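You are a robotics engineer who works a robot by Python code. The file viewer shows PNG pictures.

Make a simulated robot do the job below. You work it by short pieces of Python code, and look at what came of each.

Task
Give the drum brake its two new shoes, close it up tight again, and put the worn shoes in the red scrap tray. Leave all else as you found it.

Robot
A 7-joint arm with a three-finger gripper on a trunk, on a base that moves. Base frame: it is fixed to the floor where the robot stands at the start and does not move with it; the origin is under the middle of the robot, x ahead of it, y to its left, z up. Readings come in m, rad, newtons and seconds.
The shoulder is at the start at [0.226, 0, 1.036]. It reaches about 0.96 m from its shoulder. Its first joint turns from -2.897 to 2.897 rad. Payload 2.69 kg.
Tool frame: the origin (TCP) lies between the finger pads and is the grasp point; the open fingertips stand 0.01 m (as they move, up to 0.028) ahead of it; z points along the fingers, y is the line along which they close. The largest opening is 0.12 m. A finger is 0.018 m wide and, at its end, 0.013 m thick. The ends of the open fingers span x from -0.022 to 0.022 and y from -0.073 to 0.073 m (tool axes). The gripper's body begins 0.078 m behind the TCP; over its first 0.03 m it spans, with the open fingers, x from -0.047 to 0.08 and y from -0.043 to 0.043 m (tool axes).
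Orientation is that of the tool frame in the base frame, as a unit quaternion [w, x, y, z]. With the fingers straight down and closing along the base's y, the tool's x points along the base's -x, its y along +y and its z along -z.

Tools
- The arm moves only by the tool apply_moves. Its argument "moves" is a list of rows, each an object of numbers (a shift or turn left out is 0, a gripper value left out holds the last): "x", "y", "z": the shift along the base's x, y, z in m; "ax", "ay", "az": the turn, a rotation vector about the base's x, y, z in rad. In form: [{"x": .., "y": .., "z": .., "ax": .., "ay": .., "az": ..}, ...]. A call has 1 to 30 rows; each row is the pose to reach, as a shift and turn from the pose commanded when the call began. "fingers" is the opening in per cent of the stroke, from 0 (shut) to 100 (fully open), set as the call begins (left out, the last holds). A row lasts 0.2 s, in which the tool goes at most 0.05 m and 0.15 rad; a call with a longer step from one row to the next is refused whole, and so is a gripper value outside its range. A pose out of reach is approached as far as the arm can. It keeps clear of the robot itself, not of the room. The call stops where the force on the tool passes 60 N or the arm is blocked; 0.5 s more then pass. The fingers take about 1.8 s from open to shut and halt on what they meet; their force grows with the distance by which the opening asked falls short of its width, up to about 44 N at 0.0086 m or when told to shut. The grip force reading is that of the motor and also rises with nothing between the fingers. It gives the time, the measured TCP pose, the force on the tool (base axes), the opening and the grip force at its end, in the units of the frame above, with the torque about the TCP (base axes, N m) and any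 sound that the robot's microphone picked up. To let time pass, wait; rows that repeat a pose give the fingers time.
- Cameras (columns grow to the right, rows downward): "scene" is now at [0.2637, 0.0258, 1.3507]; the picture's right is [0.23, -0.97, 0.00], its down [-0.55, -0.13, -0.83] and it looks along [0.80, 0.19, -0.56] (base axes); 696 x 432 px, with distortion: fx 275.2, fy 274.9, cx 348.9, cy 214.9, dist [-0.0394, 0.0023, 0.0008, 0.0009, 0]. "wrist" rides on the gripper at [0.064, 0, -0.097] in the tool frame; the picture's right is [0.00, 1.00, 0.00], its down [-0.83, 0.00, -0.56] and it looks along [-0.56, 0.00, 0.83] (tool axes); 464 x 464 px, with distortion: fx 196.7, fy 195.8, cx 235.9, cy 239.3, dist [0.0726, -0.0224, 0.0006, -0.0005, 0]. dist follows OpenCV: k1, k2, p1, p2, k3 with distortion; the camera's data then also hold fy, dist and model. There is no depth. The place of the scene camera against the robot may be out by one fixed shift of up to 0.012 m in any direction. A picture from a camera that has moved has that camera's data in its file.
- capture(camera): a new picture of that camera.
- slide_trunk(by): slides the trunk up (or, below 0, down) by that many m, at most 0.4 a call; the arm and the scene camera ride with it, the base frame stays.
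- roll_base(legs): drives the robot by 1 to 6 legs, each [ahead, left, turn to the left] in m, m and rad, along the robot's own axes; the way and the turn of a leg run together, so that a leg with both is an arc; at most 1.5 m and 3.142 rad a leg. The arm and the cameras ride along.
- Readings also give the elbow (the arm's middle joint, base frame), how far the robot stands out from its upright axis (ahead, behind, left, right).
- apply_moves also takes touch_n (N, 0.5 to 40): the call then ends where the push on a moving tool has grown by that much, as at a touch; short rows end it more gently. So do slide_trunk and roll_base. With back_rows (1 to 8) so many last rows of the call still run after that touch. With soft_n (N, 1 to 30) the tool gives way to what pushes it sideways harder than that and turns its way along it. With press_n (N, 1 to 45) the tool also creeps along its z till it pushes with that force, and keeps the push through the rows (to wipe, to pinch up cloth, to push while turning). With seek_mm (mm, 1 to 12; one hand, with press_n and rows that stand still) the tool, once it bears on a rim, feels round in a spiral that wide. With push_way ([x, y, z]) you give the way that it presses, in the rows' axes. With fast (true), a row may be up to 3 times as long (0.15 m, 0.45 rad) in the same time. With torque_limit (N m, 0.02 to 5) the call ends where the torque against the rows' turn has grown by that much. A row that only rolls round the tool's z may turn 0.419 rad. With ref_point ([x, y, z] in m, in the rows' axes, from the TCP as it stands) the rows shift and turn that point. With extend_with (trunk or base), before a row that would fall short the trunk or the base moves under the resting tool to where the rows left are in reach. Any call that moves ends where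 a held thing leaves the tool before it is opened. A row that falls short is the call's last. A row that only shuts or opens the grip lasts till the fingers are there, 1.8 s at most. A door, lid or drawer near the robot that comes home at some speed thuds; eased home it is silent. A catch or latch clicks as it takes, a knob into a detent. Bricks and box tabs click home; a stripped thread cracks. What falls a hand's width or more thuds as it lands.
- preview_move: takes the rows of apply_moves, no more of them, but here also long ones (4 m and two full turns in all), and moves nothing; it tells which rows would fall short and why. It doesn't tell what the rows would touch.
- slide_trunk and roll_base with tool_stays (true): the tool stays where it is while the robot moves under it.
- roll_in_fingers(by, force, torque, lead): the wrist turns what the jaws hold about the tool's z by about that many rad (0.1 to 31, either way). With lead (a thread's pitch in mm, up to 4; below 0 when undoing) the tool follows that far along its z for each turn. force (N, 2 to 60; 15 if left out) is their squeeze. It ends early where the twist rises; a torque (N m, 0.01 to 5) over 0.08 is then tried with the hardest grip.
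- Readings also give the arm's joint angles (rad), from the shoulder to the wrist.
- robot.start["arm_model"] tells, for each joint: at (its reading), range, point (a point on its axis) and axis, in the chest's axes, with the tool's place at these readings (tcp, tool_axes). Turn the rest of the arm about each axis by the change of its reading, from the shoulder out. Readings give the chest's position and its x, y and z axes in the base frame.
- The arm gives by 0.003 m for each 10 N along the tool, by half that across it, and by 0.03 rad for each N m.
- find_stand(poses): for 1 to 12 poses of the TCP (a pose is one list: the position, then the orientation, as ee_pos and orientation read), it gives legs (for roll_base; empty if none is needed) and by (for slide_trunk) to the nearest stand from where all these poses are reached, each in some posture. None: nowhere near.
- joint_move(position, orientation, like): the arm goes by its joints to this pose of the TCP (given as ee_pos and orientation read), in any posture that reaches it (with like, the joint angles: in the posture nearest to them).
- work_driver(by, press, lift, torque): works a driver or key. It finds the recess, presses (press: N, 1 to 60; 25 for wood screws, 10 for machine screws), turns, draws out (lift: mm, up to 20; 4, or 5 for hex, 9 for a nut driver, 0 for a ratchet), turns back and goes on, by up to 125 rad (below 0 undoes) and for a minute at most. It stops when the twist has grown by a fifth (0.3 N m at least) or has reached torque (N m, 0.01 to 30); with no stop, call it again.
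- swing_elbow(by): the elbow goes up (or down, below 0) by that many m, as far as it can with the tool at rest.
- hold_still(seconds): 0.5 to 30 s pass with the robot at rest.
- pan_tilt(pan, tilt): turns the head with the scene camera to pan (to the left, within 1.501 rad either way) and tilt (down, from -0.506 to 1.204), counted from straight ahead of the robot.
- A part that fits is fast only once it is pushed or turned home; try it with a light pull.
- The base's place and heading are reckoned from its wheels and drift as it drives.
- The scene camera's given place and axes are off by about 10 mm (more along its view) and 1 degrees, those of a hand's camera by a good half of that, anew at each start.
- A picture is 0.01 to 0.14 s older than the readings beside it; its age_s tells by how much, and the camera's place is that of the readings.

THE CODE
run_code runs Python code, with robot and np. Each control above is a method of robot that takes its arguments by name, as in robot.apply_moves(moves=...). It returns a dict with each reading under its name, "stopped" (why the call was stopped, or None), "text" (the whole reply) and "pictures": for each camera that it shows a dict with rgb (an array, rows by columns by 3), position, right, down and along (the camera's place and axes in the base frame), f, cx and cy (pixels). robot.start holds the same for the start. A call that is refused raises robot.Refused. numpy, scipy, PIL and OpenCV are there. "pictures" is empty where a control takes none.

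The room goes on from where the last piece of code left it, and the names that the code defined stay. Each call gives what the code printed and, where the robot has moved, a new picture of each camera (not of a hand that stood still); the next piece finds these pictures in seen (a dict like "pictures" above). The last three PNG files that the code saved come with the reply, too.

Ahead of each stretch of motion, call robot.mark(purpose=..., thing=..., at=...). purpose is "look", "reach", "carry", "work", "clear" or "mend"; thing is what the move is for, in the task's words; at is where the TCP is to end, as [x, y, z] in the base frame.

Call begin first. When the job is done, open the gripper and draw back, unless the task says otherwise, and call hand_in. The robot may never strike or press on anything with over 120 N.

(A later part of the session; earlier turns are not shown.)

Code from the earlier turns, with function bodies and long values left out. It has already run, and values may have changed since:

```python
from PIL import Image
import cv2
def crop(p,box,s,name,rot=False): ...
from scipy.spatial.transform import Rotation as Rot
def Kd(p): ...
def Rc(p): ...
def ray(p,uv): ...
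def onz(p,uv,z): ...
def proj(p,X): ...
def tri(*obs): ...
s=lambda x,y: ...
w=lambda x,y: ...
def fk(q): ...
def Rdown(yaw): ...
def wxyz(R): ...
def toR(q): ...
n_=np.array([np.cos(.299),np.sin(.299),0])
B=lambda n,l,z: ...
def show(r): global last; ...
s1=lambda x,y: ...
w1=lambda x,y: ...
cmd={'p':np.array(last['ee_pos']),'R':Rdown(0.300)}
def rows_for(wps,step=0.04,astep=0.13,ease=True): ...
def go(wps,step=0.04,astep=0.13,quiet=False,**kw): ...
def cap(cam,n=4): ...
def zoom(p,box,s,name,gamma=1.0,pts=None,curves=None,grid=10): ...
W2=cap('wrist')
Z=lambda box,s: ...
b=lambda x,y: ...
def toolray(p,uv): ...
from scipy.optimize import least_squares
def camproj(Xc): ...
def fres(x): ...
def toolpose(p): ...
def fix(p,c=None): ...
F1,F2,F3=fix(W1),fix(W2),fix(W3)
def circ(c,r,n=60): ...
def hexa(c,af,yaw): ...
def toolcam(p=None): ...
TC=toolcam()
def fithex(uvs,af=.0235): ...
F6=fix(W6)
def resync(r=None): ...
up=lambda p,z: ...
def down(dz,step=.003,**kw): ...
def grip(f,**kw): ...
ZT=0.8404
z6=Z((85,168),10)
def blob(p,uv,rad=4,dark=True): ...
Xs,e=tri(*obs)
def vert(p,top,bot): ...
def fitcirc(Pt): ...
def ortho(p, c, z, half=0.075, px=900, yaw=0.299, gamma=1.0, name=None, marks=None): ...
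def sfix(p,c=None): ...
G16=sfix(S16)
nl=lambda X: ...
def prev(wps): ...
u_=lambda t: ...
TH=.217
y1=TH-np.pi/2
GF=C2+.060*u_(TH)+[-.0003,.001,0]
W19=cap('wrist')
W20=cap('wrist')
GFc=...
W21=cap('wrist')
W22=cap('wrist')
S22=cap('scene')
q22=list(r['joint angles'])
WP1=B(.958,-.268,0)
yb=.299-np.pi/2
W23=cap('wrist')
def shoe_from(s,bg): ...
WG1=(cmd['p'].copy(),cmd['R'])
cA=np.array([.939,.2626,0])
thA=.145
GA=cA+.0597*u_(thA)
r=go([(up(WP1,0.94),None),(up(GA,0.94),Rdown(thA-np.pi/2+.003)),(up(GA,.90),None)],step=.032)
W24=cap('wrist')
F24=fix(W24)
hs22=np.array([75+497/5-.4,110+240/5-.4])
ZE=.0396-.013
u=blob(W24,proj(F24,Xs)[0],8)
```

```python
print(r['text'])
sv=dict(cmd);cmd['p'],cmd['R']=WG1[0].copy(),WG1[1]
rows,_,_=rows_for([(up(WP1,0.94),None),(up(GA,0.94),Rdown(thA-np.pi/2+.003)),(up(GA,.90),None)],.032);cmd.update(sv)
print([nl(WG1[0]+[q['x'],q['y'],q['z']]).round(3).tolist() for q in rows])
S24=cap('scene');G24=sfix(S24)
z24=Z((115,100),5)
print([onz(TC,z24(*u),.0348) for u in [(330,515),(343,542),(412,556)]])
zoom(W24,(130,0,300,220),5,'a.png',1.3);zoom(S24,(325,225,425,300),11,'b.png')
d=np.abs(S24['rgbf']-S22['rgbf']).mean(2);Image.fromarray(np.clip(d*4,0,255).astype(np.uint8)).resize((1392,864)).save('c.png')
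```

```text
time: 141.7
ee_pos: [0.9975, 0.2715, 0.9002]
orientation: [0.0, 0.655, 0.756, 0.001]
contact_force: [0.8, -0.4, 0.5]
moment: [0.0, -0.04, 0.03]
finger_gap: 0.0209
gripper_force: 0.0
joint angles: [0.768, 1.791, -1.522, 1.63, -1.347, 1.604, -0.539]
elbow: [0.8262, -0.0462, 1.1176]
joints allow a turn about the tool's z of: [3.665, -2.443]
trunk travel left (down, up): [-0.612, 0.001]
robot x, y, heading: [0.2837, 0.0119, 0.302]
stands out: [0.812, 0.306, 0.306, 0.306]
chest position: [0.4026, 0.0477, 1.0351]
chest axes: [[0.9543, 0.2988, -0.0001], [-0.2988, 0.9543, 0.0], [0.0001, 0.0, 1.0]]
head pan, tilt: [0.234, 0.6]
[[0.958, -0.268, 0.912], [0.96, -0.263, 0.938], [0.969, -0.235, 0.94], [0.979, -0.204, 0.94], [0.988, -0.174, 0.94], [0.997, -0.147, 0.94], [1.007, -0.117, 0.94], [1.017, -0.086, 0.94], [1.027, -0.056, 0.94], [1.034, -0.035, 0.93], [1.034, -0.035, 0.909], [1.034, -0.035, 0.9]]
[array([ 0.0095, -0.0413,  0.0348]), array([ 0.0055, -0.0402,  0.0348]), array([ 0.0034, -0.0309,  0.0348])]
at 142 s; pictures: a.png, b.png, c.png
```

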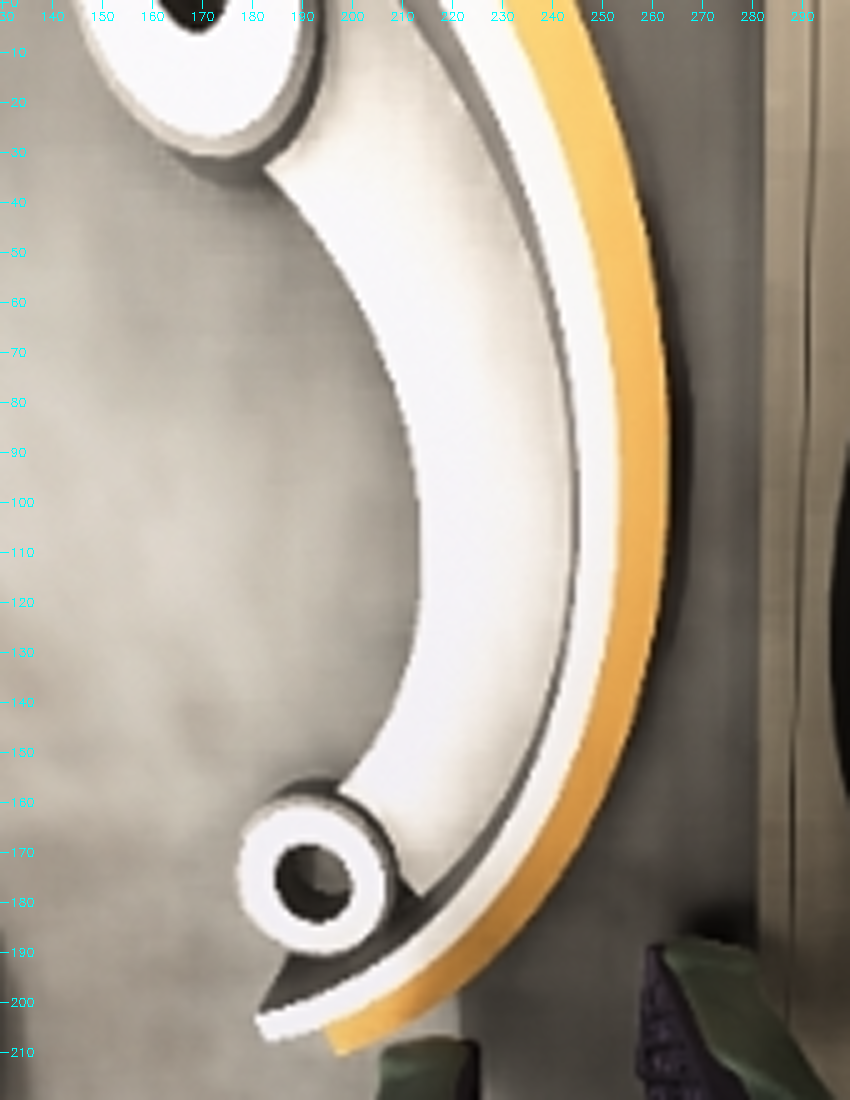

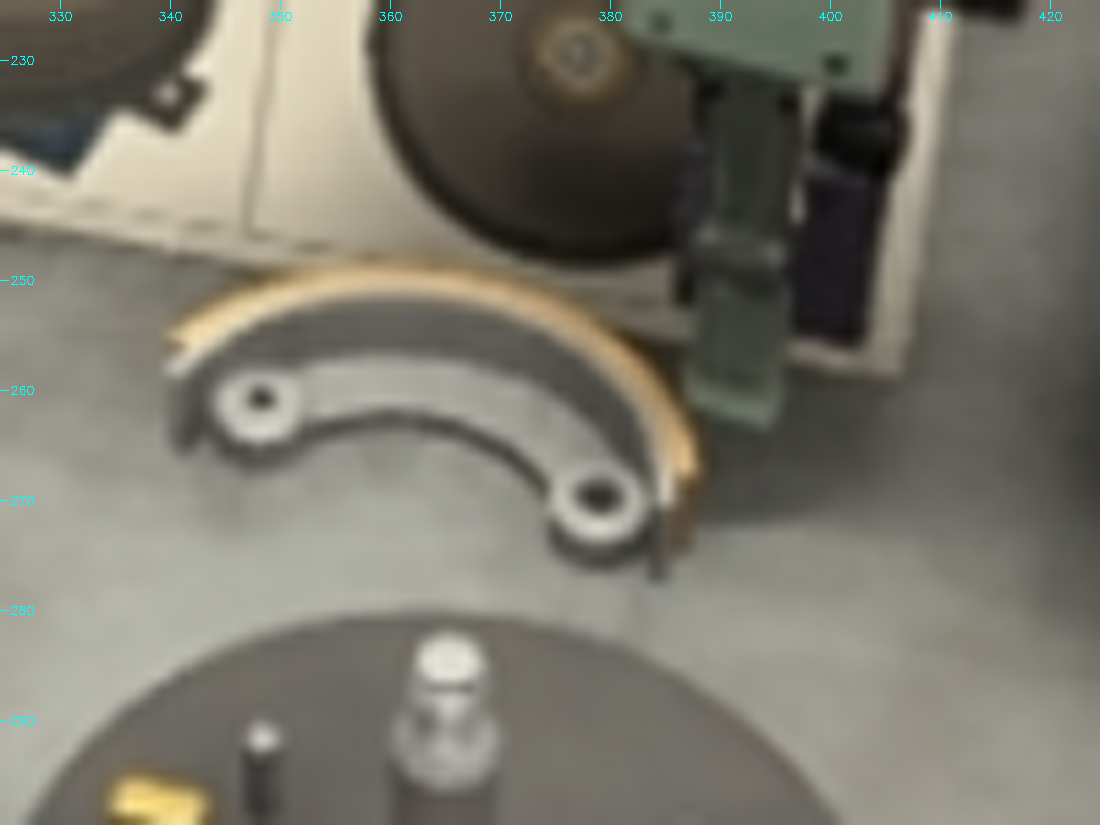

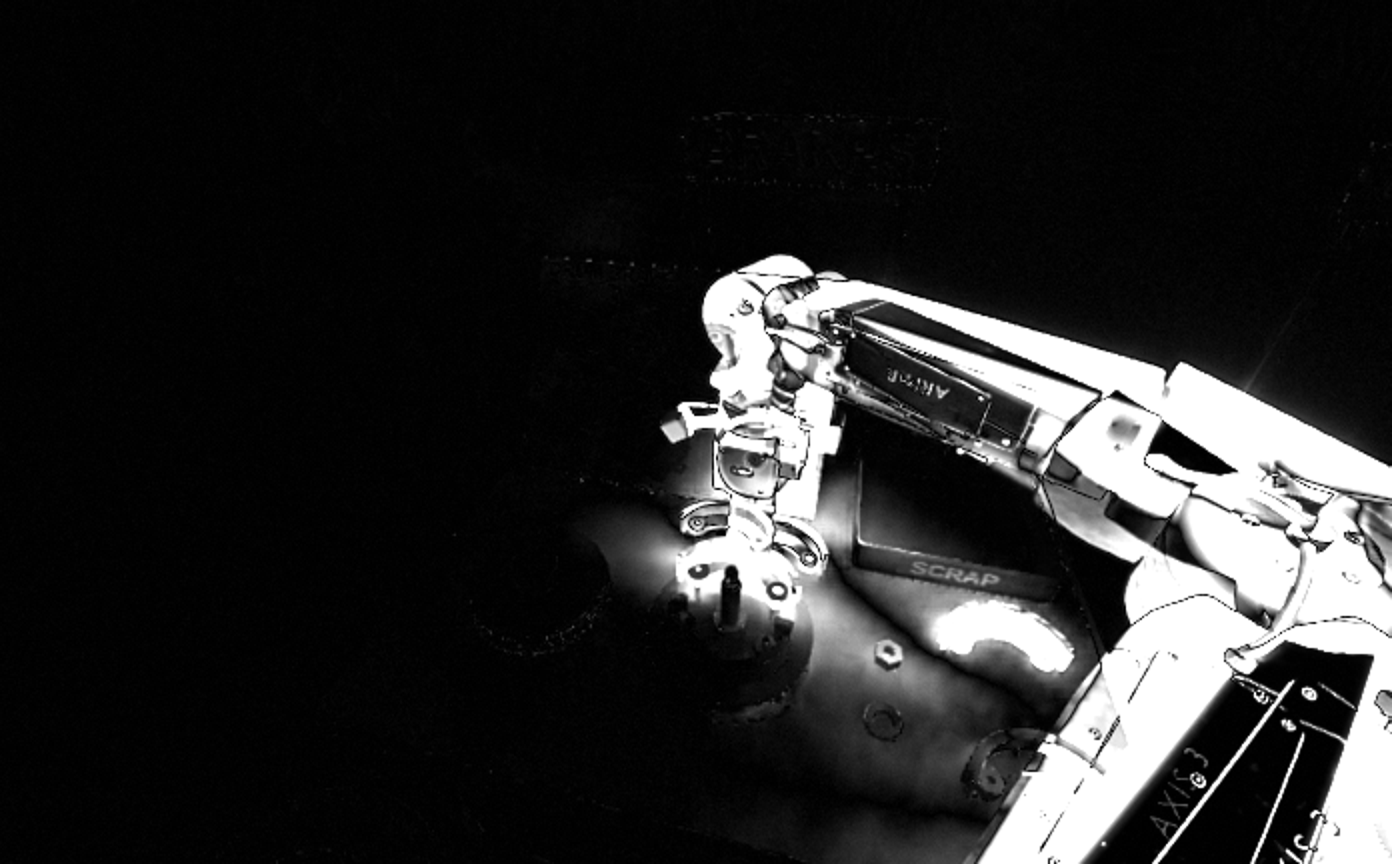

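```python
sS=onz(G24,blob(S24,(348.3,260.8),2.2),ZT+.013);bS=onz(G24,blob(S24,(378.9,269.5),2.8),ZT+.013);bW=onz(F24,(192.4,175.9),ZT+.013)
print(sS,bS,bW,shoe_from(sS,bS))
z24b=Z((130,0),5)
outer=[onz(F24,z24b(*u),ZT+.025) for u in [(567,5),(630,165),(664,350),(667,520),(640,700),(560,880),(450,1000),(345,1055)]]
print(fitcirc(outer))
f=lambda x:np.r_[[np.hypot(*(q[:2]-x[:2]))-.0648 for q in outer],3*(x[:2]+.0448*u_(x[2]-1.099)[:2]-bW[:2])]
so=least_squares(f,[.95,.32,.15]);print(so.x,so.fun)
cA=np.r_[so.x[:2],0];thA=so.x[2];GA=cA+.0597*u_(thA);print(GA,nl(GA))
_=ortho(F24,cA,ZT+.013,yaw=thA,name='a.png',gamma=1.3,marks=np.r_[circ(cA+.0448*u_(thA+1.099),.0032,30),circ(cA+.0448*u_(thA-1.099),.005,30),circ(cA+.0448*u_(thA+1.099),.011,40),circ(cA+.0448*u_(thA-1.099),.011,40)],half=.08,px=1000)
```

```text
[0.9487 0.3677 0.8534] [0.9606 0.2883 0.8534] [0.962  0.2902 0.8534] (array([0.9346, 0.325 , 0.    ]), np.float64(0.14886301673349367), np.float64(0.08029525466304284))
(array([0.9369, 0.3255, 0.0637]), np.float64(0.0002626129110047254))
[0.9354 0.326  0.1659] [-0.0007  0.      0.0001  0.0001  0.0003  0.0003  0.0005  0.      0.0002
 -0.0003]
[0.9943 0.3359 0.    ] [1.0491 0.0281 0.    ]
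at 142 s; pictures: a.png
```

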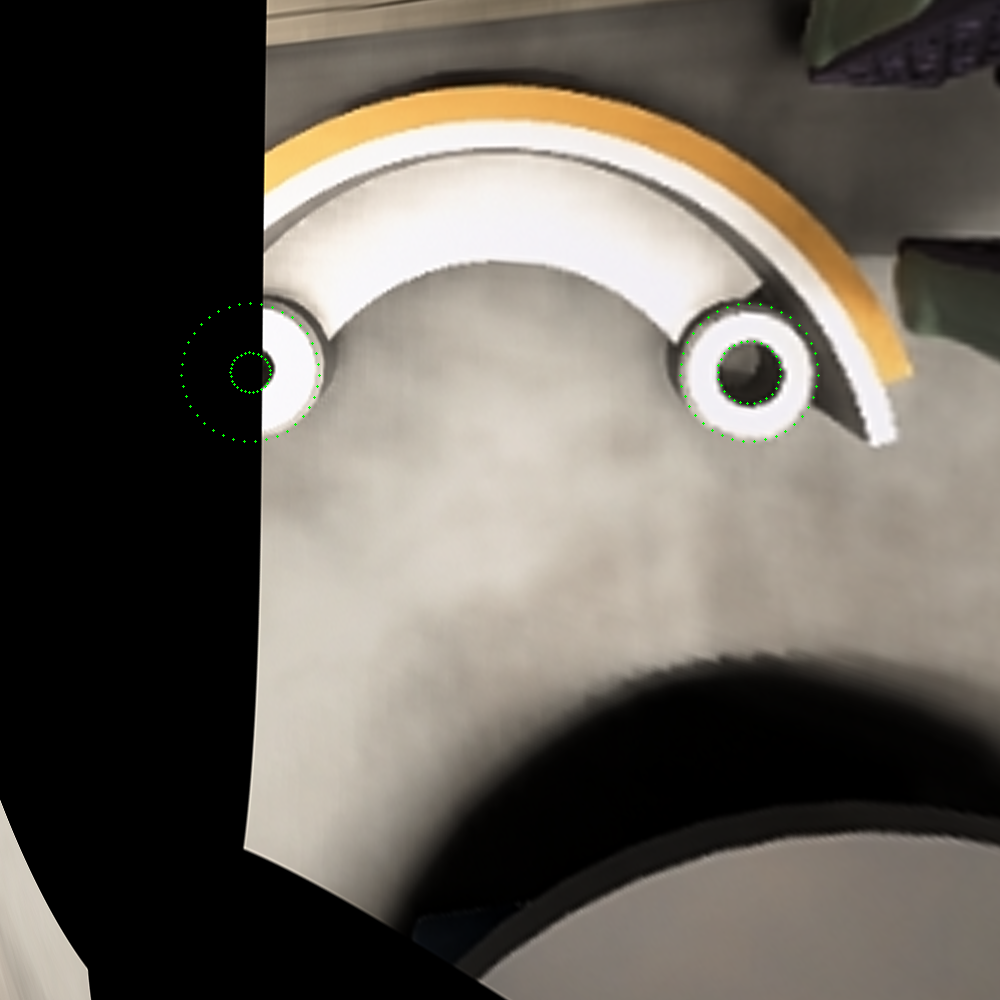

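```python
print('poster foot',[nl(onz(F24,u,ZT+.002)) for u in [(282.5,10),(281.5,100),(280.5,180)]])
thA=.163;GA=cA+.0597*u_(thA)
robot.mark(purpose='mend',thing='first new shoe',at=list(up(GA,0.880)))
p0=cmd['p'].copy()
r=go([(up((p0+GA)/2,0.912),None),(up(GA-.0005*n_,.90),Rdown(thA-np.pi/2+.003))],step=.018,fingers=12.5)
W25=cap('wrist');F25=fix(W25);print(toolpose(W25)[0])
u=blob(W25,proj(F25,up(cA+.0448*u_(thA+1.099),ZT+.013))[0],8);print(u,onz(TC,u,ZE+.020))
zoom(W25,(135,100,315,290),5,'a.png',1.,pts=[u])
```

```text
poster foot [array([1.0691, 0.0628, 0.8424]), array([1.0682, 0.0267, 0.8424]), array([ 1.067 , -0.0219,  0.8424])]
{'stopped': None, 'ee_pos': [0.9935, 0.3366, 0.8992], 'orientation': [0.0, 0.65, 0.76, -0.001], 'contact_force': [-0.8, -0.1, 0.5], 'moment': [0.0, 0.0, -0.01], 'finger_gap': 0.0148, 'gripper_force': 0.0, 'joint angles': [0.606, 1.792, -1.545, 1.531, -1.349, 1.606, -0.492], 'elbow': [0.844, 0.0092, 1.1137], 'trunk travel left (down, up)': [-0.612, 0.001]}
   ["joints allow a turn about the tool's z of: [3.665, -2.443]"]
  err [-0.0003  0.001  -0.0008] [-0.0015  0.0013 -0.0103]
[0.9919 0.3346 0.9002]
[180.5609 150.6399] [ 0.0398 -0.0389  0.0466]
at 143 s; pictures: scene, wrist, a.png
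```

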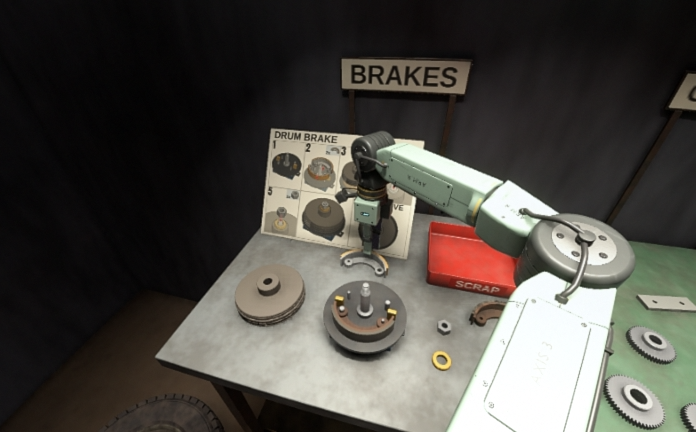

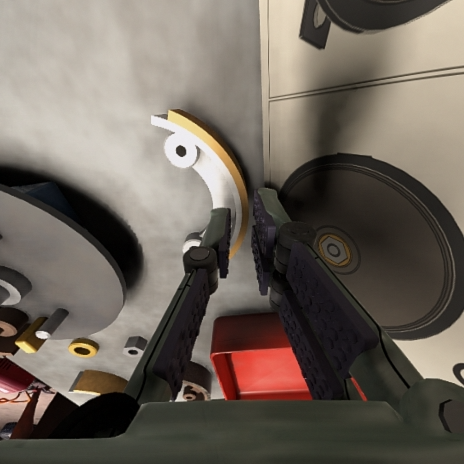

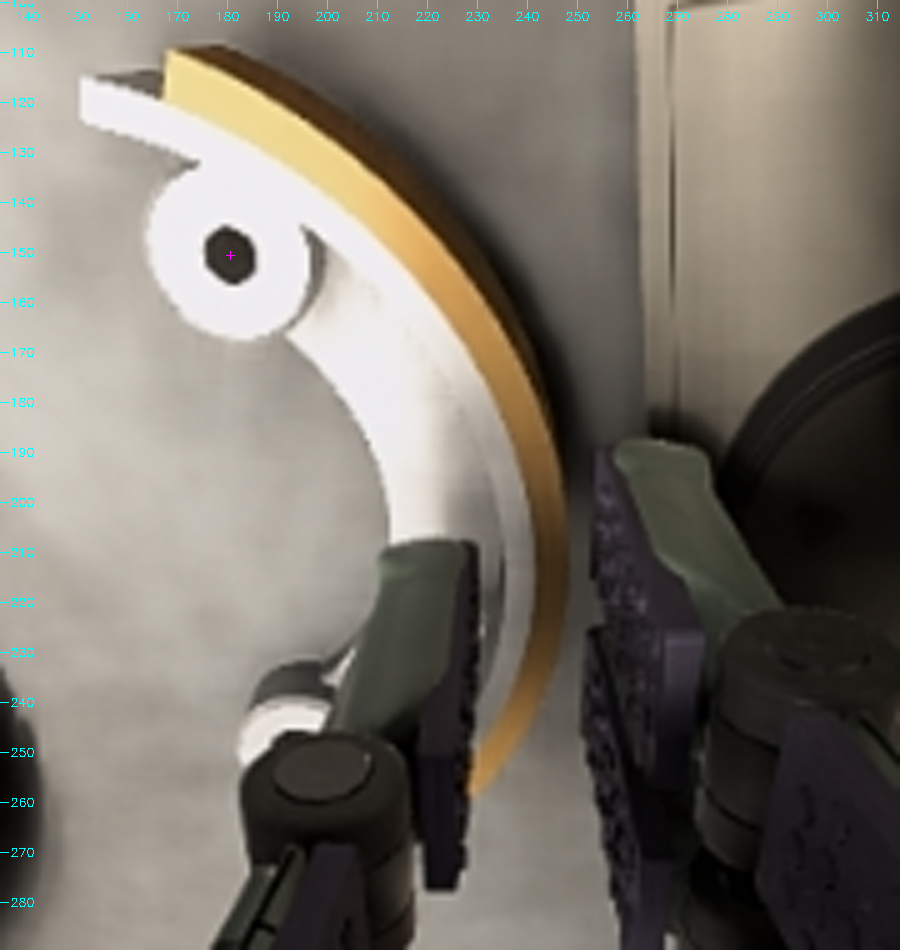

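```python
robot.mark(purpose='reach',thing='first new shoe',at=list(up(GA,0.880)))
pg=cmd['p']-.0008*u_(thA)
r=go([(up(pg,.894),None),(up(pg,.8802),None)],step=.004,touch_n=3)
W26=cap('wrist')
if r['stopped'] is None: r=grip(0)
W27=cap('wrist');print(toolpose(W27)[0])
for p in (W26,W27): u=blob(p,hs22,9);print(u,onz(TC,u,ZE))
zoom(W27,(75,110,285,305),5,'a.png',1.,pts=[hs22])
```

```text
{'stopped': None, 'ee_pos': [0.9933, 0.3358, 0.8805], 'orientation': [-0.001, 0.646, 0.763, 0.0], 'contact_force': [-0.2, -0.3, -0.5], 'moment': [0.03, 0.01, -0.04], 'finger_gap': 0.0148, 'gripper_force': 0.1, 'joint angles': [0.606, 1.768, -1.569, 1.541, -1.372, 1.58, -0.496], 'elbow': [0.8444, 0.0068, 1.1055], 'trunk travel left (down, up)': [-0.612, 0.001]}
   ["joints allow a turn about the tool's z of: [3.665, -2.443]"]
  err [0.0002 0.0003 0.0003] [ 0.0013  0.0015 -0.0003]
{'stopped': None, 'ee_pos': [0.9933, 0.3358, 0.8803], 'orientation': [-0.001, 0.646, 0.763, 0.0], 'contact_force': [-0.1, 0.1, 0.5], 'moment': [0.02, 0.03, 0.01], 'finger_gap': 0.0097, 'gripper_force': 43.5, 'joint angles': [0.606, 1.768, -1.569, 1.541, -1.372, 1.58, -0.496], 'elbow': [0.8444, 0.0068, 1.1055], 'trunk travel left (down, up)': [-0.612, 0.001]}
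   ['mean force: [-0.11, -0.04, 0.12]', "joints allow a turn about the tool's z of: [3.665, -2.443]"]
[0.9939 0.3351 0.8793]
[172.4674 157.0566] [ 0.04   -0.039   0.0266]
[173.4095 157.4516] [ 0.0398 -0.0385  0.0266]
at 146 s; pictures: scene, wrist, a.png
```

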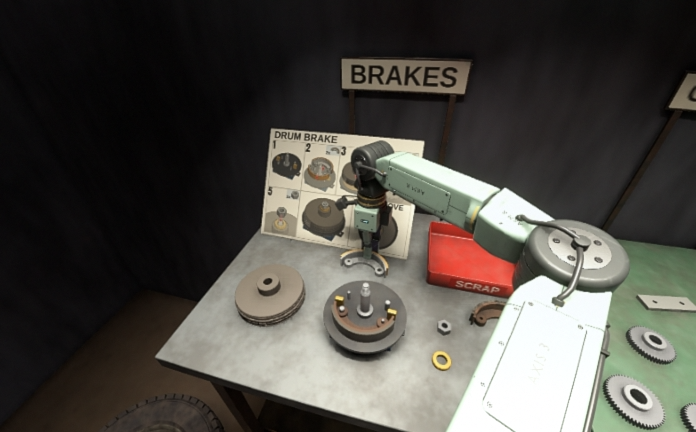

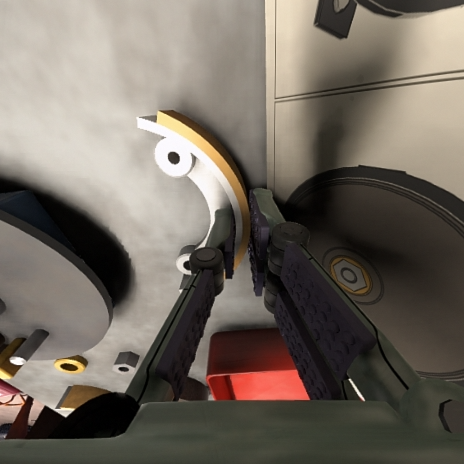

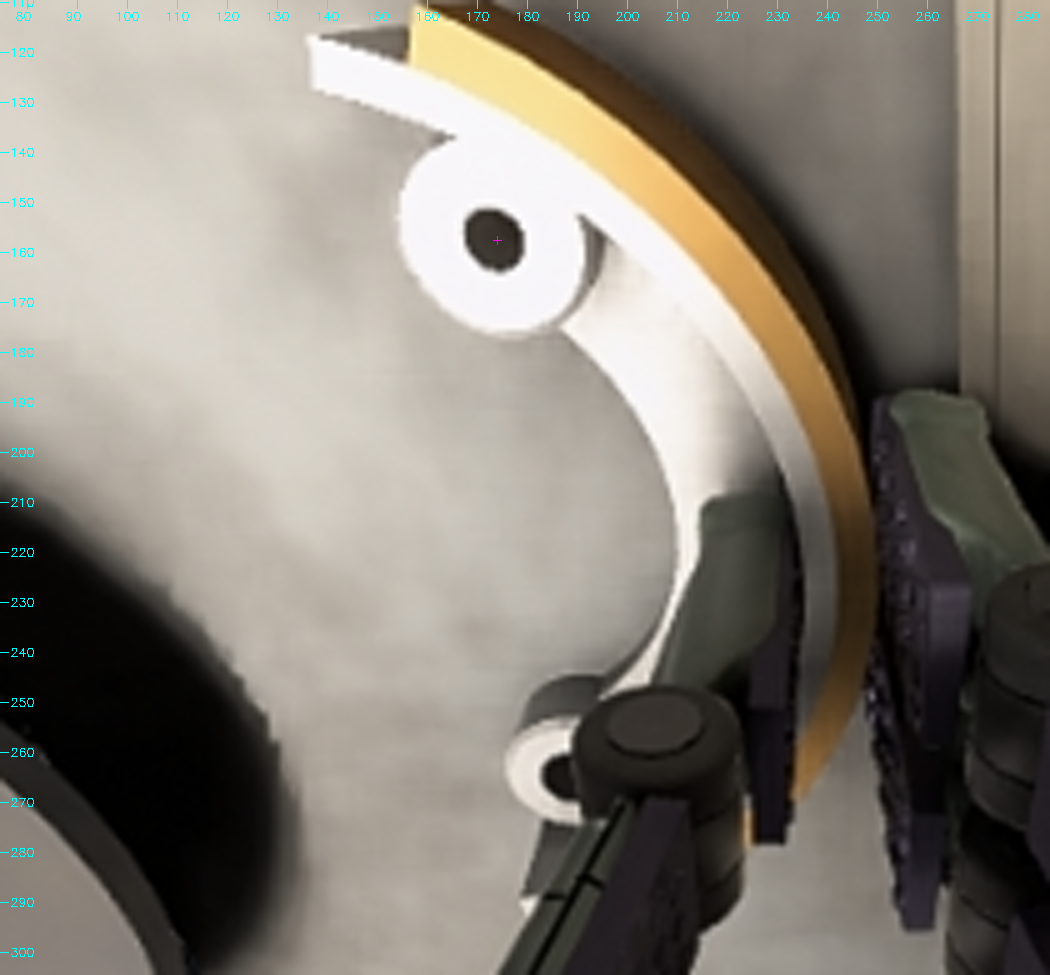

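```python
robot.mark(purpose='carry',thing='first new shoe',at=list(GFc[0]))
p0=cmd['p'].copy();g=GFc[0]
r=go([(up(p0,.90),None),(up(p0+(g-p0)*.25,.955),None),(up(g,.96),Rdown(y1+.004)),(up(g,g[2]+.028),GFc[1])],step=.025)
W28=cap('wrist');S28=cap('scene');print(toolpose(W28)[0],q22)
zoom(W28,(75,110,285,305),5,'a.png',.7);zoom(S28,(315,245,415,345),10,'c.png',.7)
z21=Z((75,110),5)
def feats(p,L): return np.array([blob(p,z21(*u),rr,dk) for u,rr,dk in L])
L=[((200,190),11,False),((265,712),14,False),((365,692),4,False),((1245,280),6,True)]
print(feats(W22,L));print(feats(W28,L))
```

```text
{'stopped': None, 'ee_pos': [0.8827, 0.2683, 0.9443], 'orientation': [-0.003, 0.629, 0.778, 0.001], 'contact_force': [-0.5, -0.3, -1.0], 'moment': [0.01, -0.04, 0.0], 'finger_gap': 0.0097, 'gripper_force': 44.1, 'joint angles': [0.887, 1.864, -1.368, 1.977, -1.218, 1.628, -0.349], 'elbow': [0.8034, -0.0829, 1.1453], 'trunk travel left (down, up)': [-0.612, 0.001]}
   ["joints allow a turn about the tool's z of: [3.491, -2.618]"]
  err [ 0.0001 -0.0012 -0.0002] [ 0.0053  0.0034 -0.01  ]
[0.8831 0.269  0.9441] [0.894, 1.894, -1.386, 1.974, -1.199, 1.604, -0.367]
[[115.0789 148.1346]
 [124.8637 256.0439]
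 [147.225  248.4787]
 [324.6729 164.716 ]]
[[116.1836 150.0199]
 [126.3572 257.8717]
 [148.612  249.9931]
 [327.2425 175.9073]]
at 148 s; pictures: scene, wrist, a.png, c.png
```

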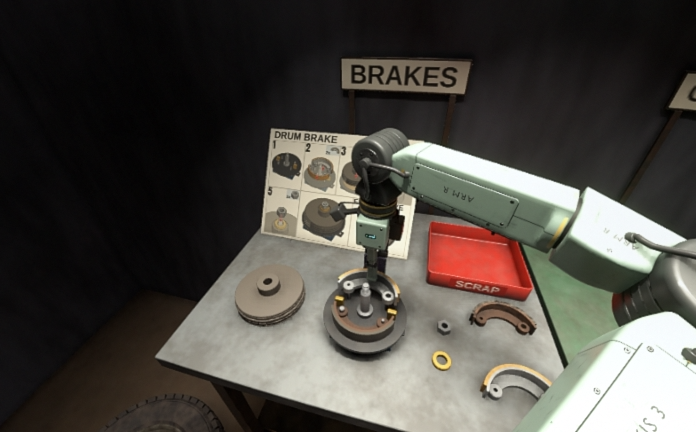

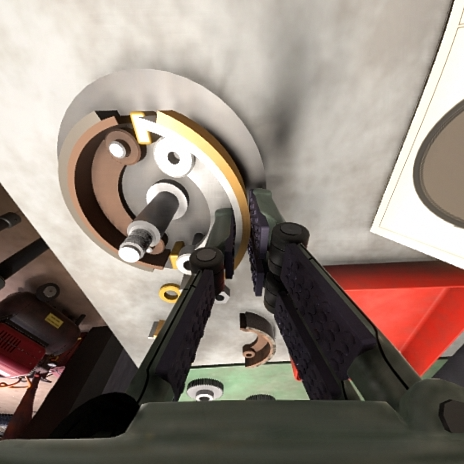

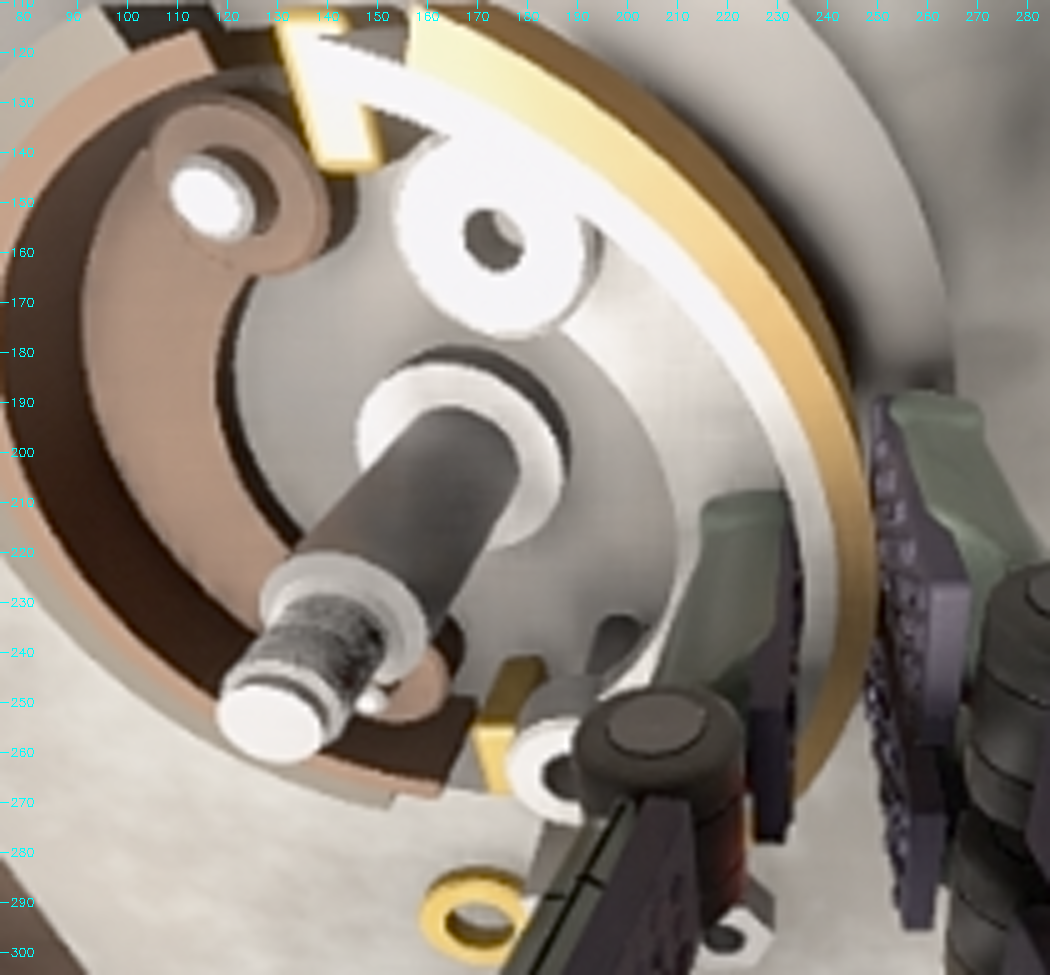

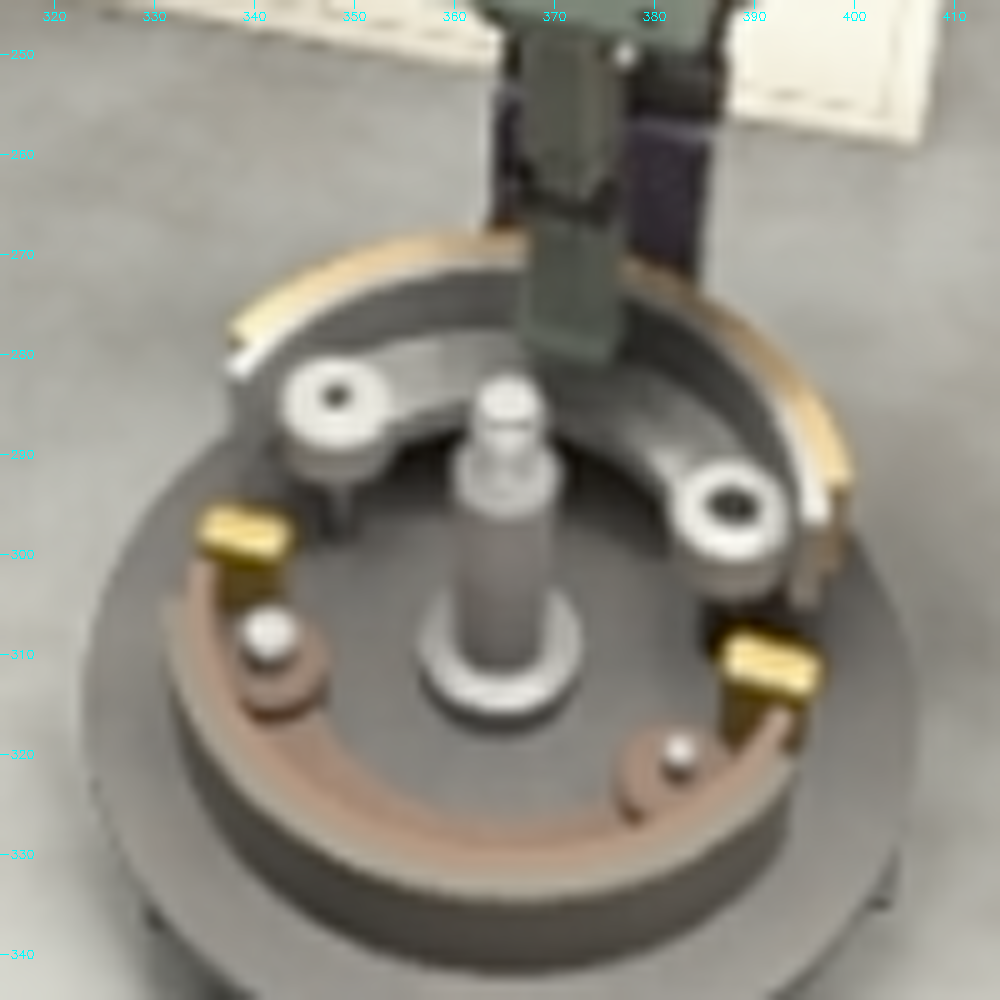

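```python
Cb=np.array([.8243,.2556,0]);RP=.0446;AL=1.099
PIN={'fs':up(Cb+RP*u_(TH+AL),.897),'fb':up(Cb+RP*u_(TH-AL),.897),'ns':up(Cb-RP*u_(TH+AL),.897),'nb':up(Cb-RP*u_(TH-AL),.897),'sp':up(Cb,.9545)}
def pnp(p,ob,prior=None,sp=.001,sr=.003):
    e,Rt=toolpose(p) if prior is None else prior
    def f(x):
        R=Rot.from_rotvec(x[3:])*Rt
        return np.r_[np.concatenate([proj(TC,R.inv().apply(np.array(X)-e-x[:3]))[0]-uv for X,uv in ob])/.2,x[:3]/sp,x[3:]/sr]
    s_=least_squares(f,np.zeros(6),x_scale=.001);return e+s_.x[:3],Rot.from_rotvec(s_.x[3:])*Rt,s_.fun.round(1)
def track(p,q,uv,half=7,srch=5,up_=8):
    ga=lambda z:cv2.resize(z['rgbf'].mean(2),None,fx=up_,fy=up_,interpolation=cv2.INTER_CUBIC)
    A,Bq=ga(p),ga(q);x,y=int((uv[0]+.5)*up_),int((uv[1]+.5)*up_);h=half*up_;s_=srch*up_
    m=cv2.matchTemplate(Bq[y-h-s_:y+h+s_,x-h-s_:x+h+s_],A[y-h:y+h,x-h:x+h],cv2.TM_CCOEFF_NORMED);_,mx,_,loc=cv2.minMaxLoc(m)
    return np.array(uv)+(np.array(loc)-s_)/up_,mx
f22=feats(W22,L[:3]);f28=feats(W28,L[:3])
e22,R22,res=pnp(W22,list(zip([PIN['nb'],PIN['sp'],PIN['ns']],f22)));print(e22,(R22*Rdown(y1).inv()).as_rotvec(),res)
def world(e,R):
    q=dict(TC);q['position']=e+R.apply(TC['position']);q['right'],q['down'],q['along']=(R.as_matrix()@Rc(TC)).T;return q
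V22=world(e22,R22);ob=list(zip([PIN['nb'],PIN['sp'],PIN['ns']],f28+(proj(V22,[PIN['nb'],PIN['sp'],PIN['ns']])-f22)))
for uv,z in [((169,292),.846),((370,231),.842),((205,391),.86),((165,181),.88)]:
    t,m=track(W22,W28,uv);print(t-uv,m);ob.append((onz(V22,uv,z),t))
e28,R28,res=pnp(W28,ob);print(e28,(R28*Rdown(y1).inv()).as_rotvec(),res)
f21=feats(W21,[((78,243),13,False),((103,940),16,False),((475,257),6,False)])
e21,R21,res=pnp(W21,list(zip([PIN['nb'],PIN['sp'],PIN['fs']],f21)));print(e21,(R21*Rdown(y1).inv()).as_rotvec(),res)
for e,R in [(e21,R21),(e22,R22),(e28,R28)]:
    print([R.inv().apply(up(PIN[k],e[2]-.0396)-e) for k in ('fs','fb')])
zoom(W22,(160,240,200,285),20,'a.png',.7);zoom(W28,(160,240,200,285),20,'b.png',1.5)
zoom(W22,(155,138,195,178),20,'c.png',.7,pts=[(173.4,157.45)])
```

```text
[0.8828 0.2687 0.9424] [-0.0093  0.0125  0.0092] [-1.4  0.3  1.7 -2.4 -1.1  3.4 -0.5  0.4 -2.8 -4.   3.   1.3]
[1.    0.875] 0.9863885641098022
[1.125 0.125] 0.9846018552780151
[1.375 0.75 ] 0.9854021072387695
[0.5  1.25] 0.9767763614654541
[0.882  0.269  0.9421] [-0.0072  0.0111  0.0035] [-0.7  0.1  0.6 -0.2 -1.5 -0.9  0.2  0.8 -0.8 -0.9  0.3  0.9  1.5  0.6
 -1.1 -0.  -2.  -4.5  2.8  0.9]
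[0.8823 0.269  0.9166] [0.0028 0.0012 0.0069] [-0.5  0.7 -0.2 -0.4  0.7 -0.3 -0.9 -0.1 -0.2 -0.4 -0.1  0.2]
[array([ 0.0393, -0.039 ,  0.0397]), array([-0.0402, -0.0396,  0.0395])]
[array([ 0.0401, -0.0388,  0.0399]), array([-0.0393, -0.0395,  0.0404])]
[array([ 0.0393, -0.0383,  0.0399]), array([-0.0401, -0.0386,  0.0403])]
at 148 s; pictures: a.png, b.png, c.png
```

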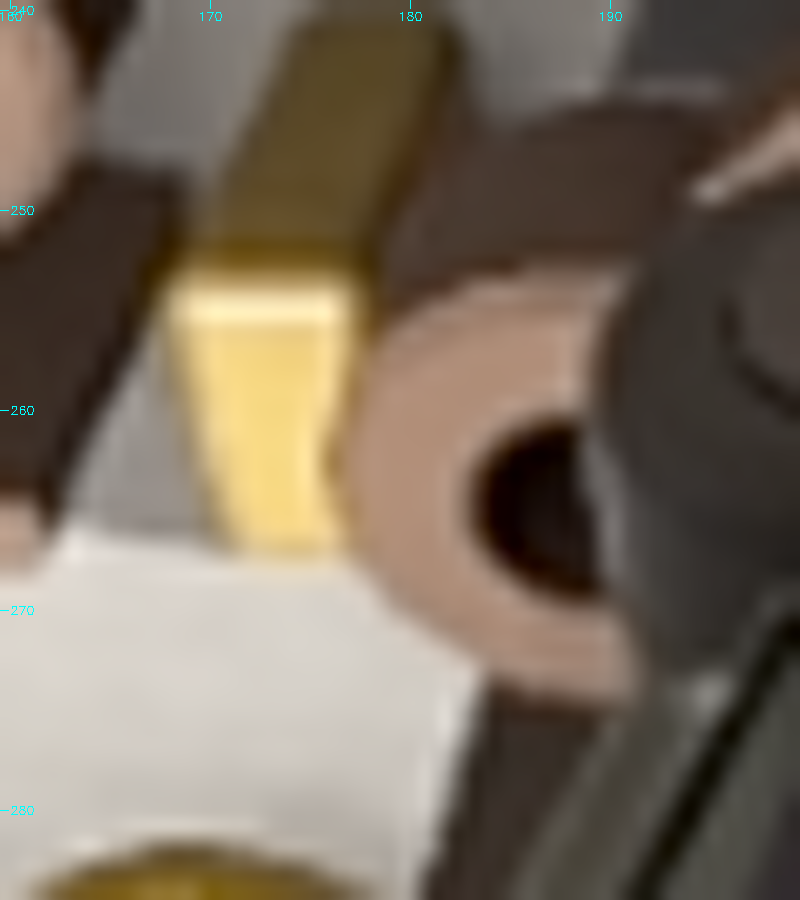

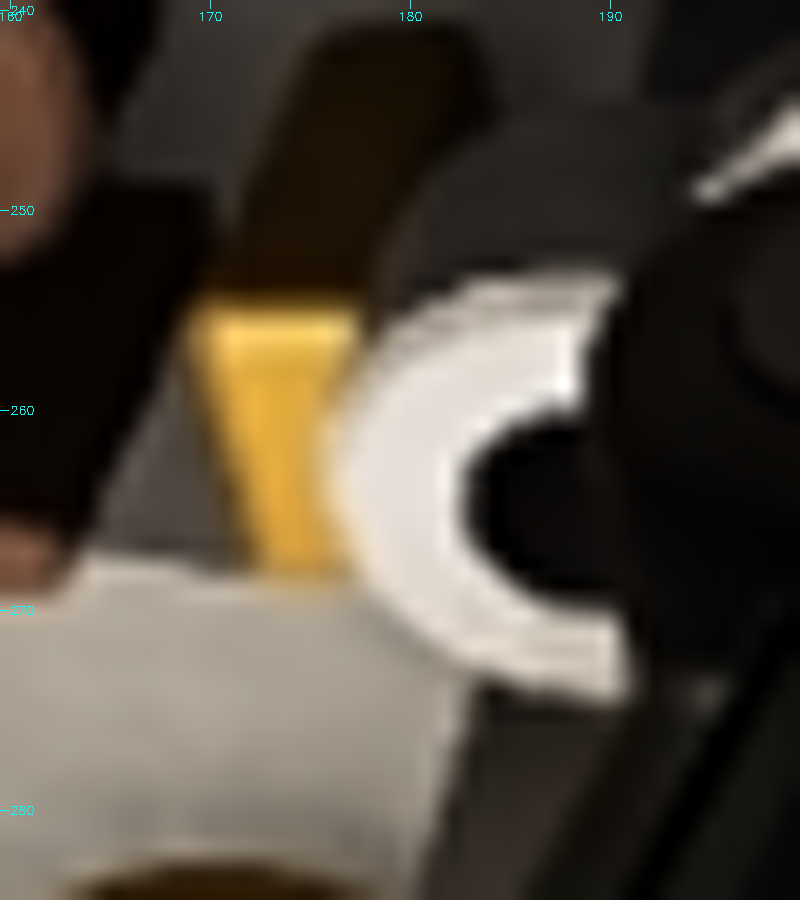

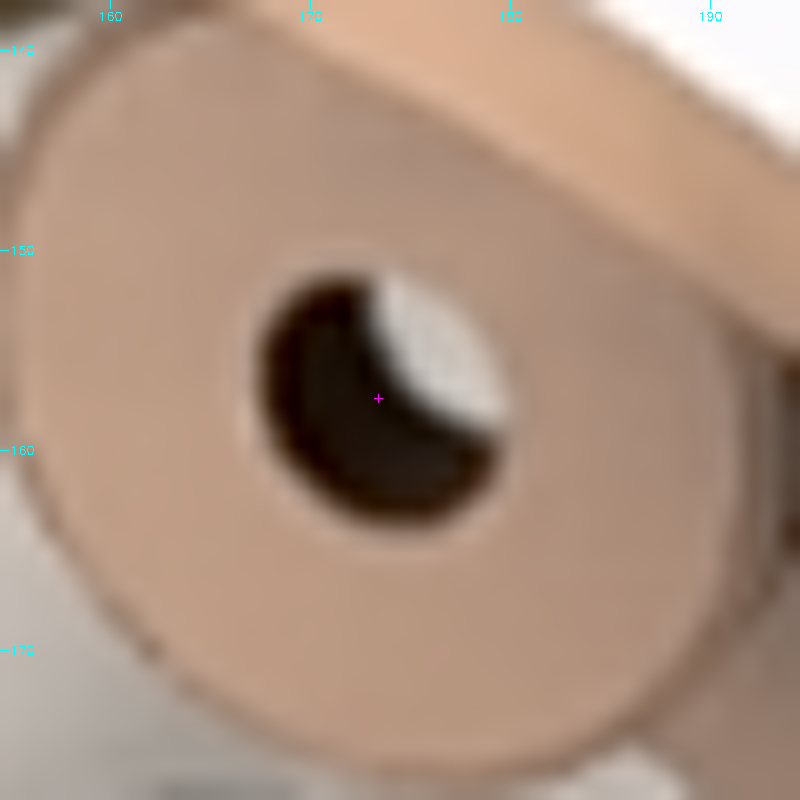

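```python
pg=cmd['p']+.0007*u_(TH)-.0005*u_(TH+np.pi/2);Rg=Rot.from_euler('z',.004)*cmd['R']
robot.mark(purpose='work',thing='first new shoe',at=list(up(pg,.9165)))
r=go([(up(pg,.942),Rg),(up(pg,.914),None)],step=.002,touch_n=6)
W29=cap('wrist');S29=cap('scene');print(toolpose(W29)[0])
zoom(W29,(75,110,285,305),5,'a.png',.9);zoom(S29,(315,245,415,345),10,'c.png',.7)
```

```text
{'stopped': None, 'ee_pos': [0.8837, 0.27, 0.9164], 'orientation': [-0.002, 0.624, 0.782, 0.0], 'contact_force': [0.3, 0.9, 2.8], 'moment': [-0.14, 0.01, 0.02], 'finger_gap': 0.0097, 'gripper_force': 44.3, 'joint angles': [0.885, 1.831, -1.421, 2.004, -1.269, 1.593, -0.347], 'elbow': [0.8069, -0.084, 1.135], 'trunk travel left (down, up)': [-0.612, 0.001]}
   ["joints allow a turn about the tool's z of: [3.491, -2.618]"]
  err [0.0003 0.0008 0.0024] [ 0.0025  0.0031 -0.0012]
[0.8825 0.2695 0.9154]
at 152 s; pictures: scene, wrist, a.png, c.png
```

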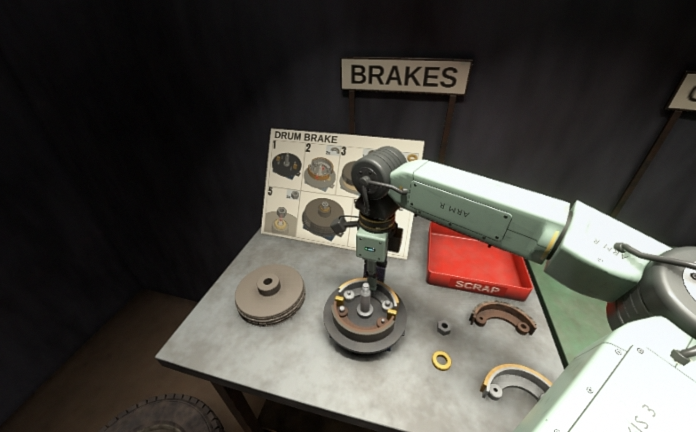

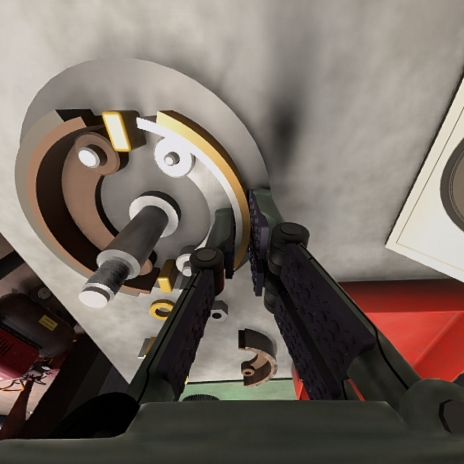

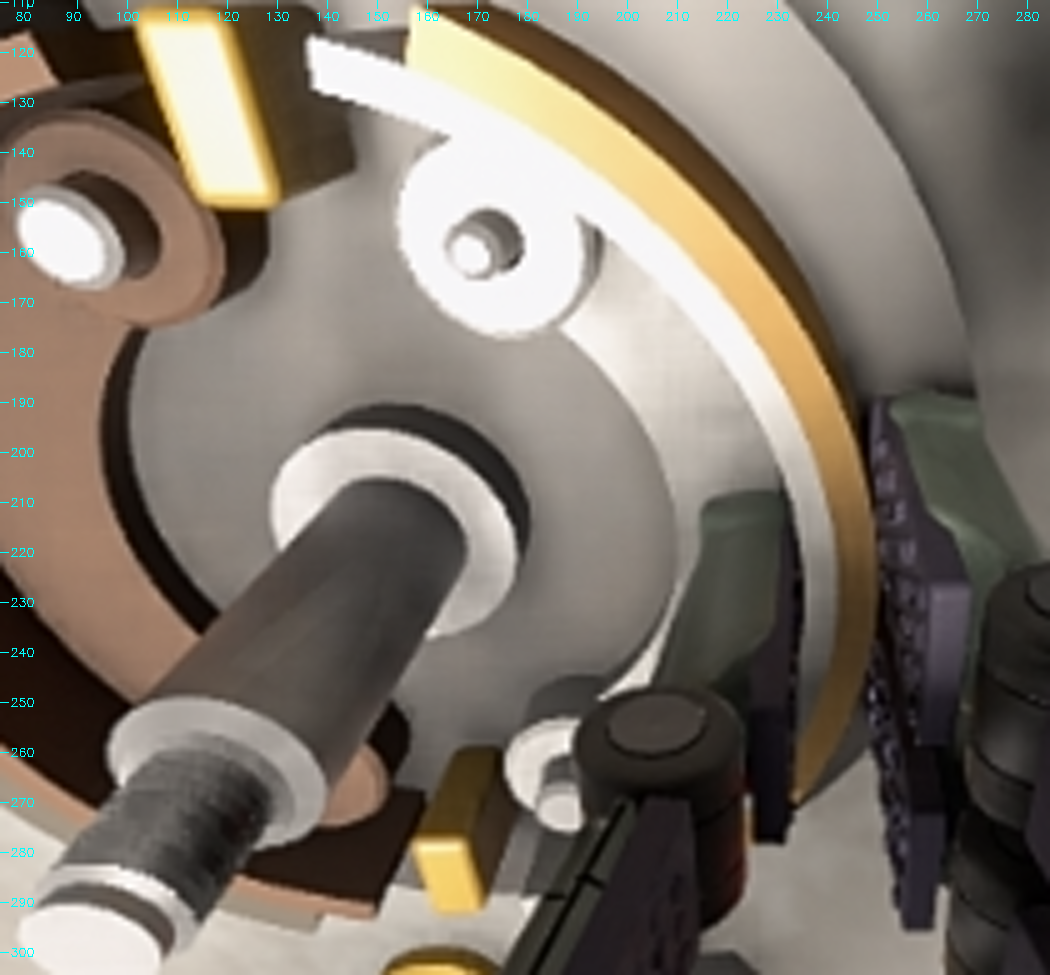

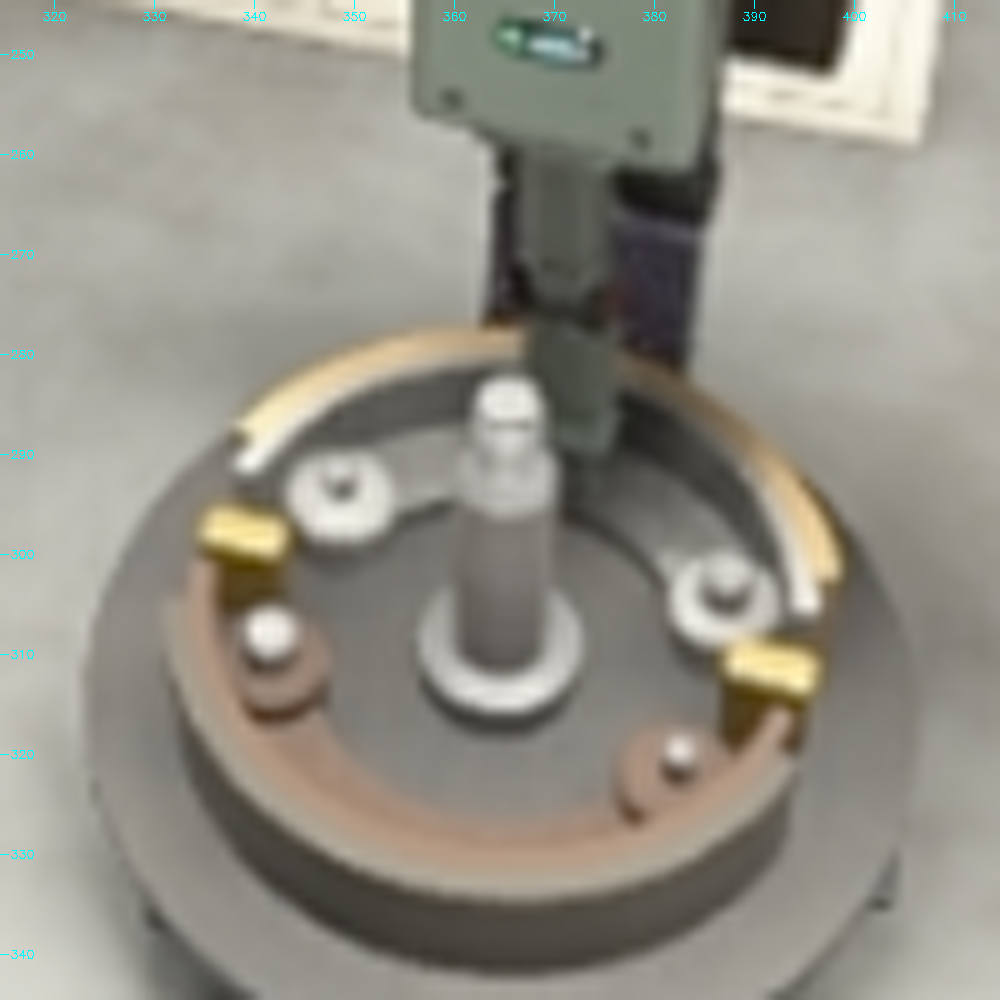

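```python
r=robot.apply_moves(moves=[{'z':-.001},{'z':-.002}]);show(r);cmd['p'][2]-=.002
W30=cap('wrist');print(toolpose(W30)[0])
robot.mark(purpose='clear',thing='first new shoe',at=list(up(GF,1.0)))
r=robot.apply_moves(moves=[{'z':.004}]*3,fingers=20);show(r);cmd['p'][2]+=.004
W31=cap('wrist')
GN=Cb-.058*u_(TH);p0=cmd['p'].copy()
robot.mark(purpose='reach',thing='near worn shoe',at=list(up(GN,.9165)))
r=go([(up(p0,.975),None),(up(p0+(GN-p0)*.2,1.005),None),(up(p0+(GN-p0)*.8,1.005),None),(up(GN,.975),Rdown(y1+.006)),(up(GN,.94),None)],step=.028)
W32=cap('wrist');S32=cap('scene');print(toolpose(W32)[0])
zoom(W31,(75,110,285,305),5,'a.png',.9);zoom(W32,(195,100,405,295),5,'b.png',.8);zoom(S32,(315,245,415,345),10,'c.png',.7)
```

```text
{'stopped': None, 'ee_pos': [0.8837, 0.27, 0.9164], 'orientation': [-0.001, 0.624, 0.782, 0.001], 'contact_force': [0.2, -0.1, 7.1], 'moment': [0.03, 0.05, 0.02], 'finger_gap': 0.0097, 'gripper_force': 43.9, 'joint angles': [0.883, 1.831, -1.422, 2.004, -1.271, 1.592, -0.346], 'elbow': [0.8069, -0.084, 1.135], 'trunk travel left (down, up)': [-0.612, 0.001]}
   ["joints allow a turn about the tool's z of: [3.491, -2.618]"]
[0.8824 0.2696 0.9154]
{'stopped': None, 'ee_pos': [0.8836, 0.27, 0.9164], 'orientation': [-0.001, 0.625, 0.781, 0.0], 'contact_force': [0.6, -0.5, 0.0], 'moment': [-0.03, 0.0, 0.01], 'finger_gap': 0.0235, 'gripper_force': 0.0, 'joint angles': [0.885, 1.833, -1.421, 2.005, -1.271, 1.592, -0.346], 'elbow': [0.8069, -0.084, 1.135], 'trunk travel left (down, up)': [-0.612, 0.001]}
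   ['mean force: [-0.24, -0.16, 0.02]', "joints allow a turn about the tool's z of: [3.491, -2.618]"]
{'stopped': None, 'ee_pos': [0.7665, 0.2425, 0.94], 'orientation': [-0.001, 0.625, 0.781, 0.0], 'contact_force': [-0.9, -0.5, 0.1], 'moment': [0.01, -0.01, 0.01], 'finger_gap': 0.0235, 'gripper_force': 0.1, 'joint angles': [1.016, 1.894, -1.243, 2.337, -1.114, 1.573, -0.115], 'elbow': [0.7751, -0.1206, 1.1599], 'trunk travel left (down, up)': [-0.612, 0.001]}
   ["joints allow a turn about the tool's z of: [3.142, -2.967]"]
  err [-0.0012 -0.0006  0.    ] [ 0.0012  0.0016 -0.002 ]
[0.7674 0.2419 0.9412]
at 155 s; pictures: scene, wrist, a.png, b.png, c.png
```

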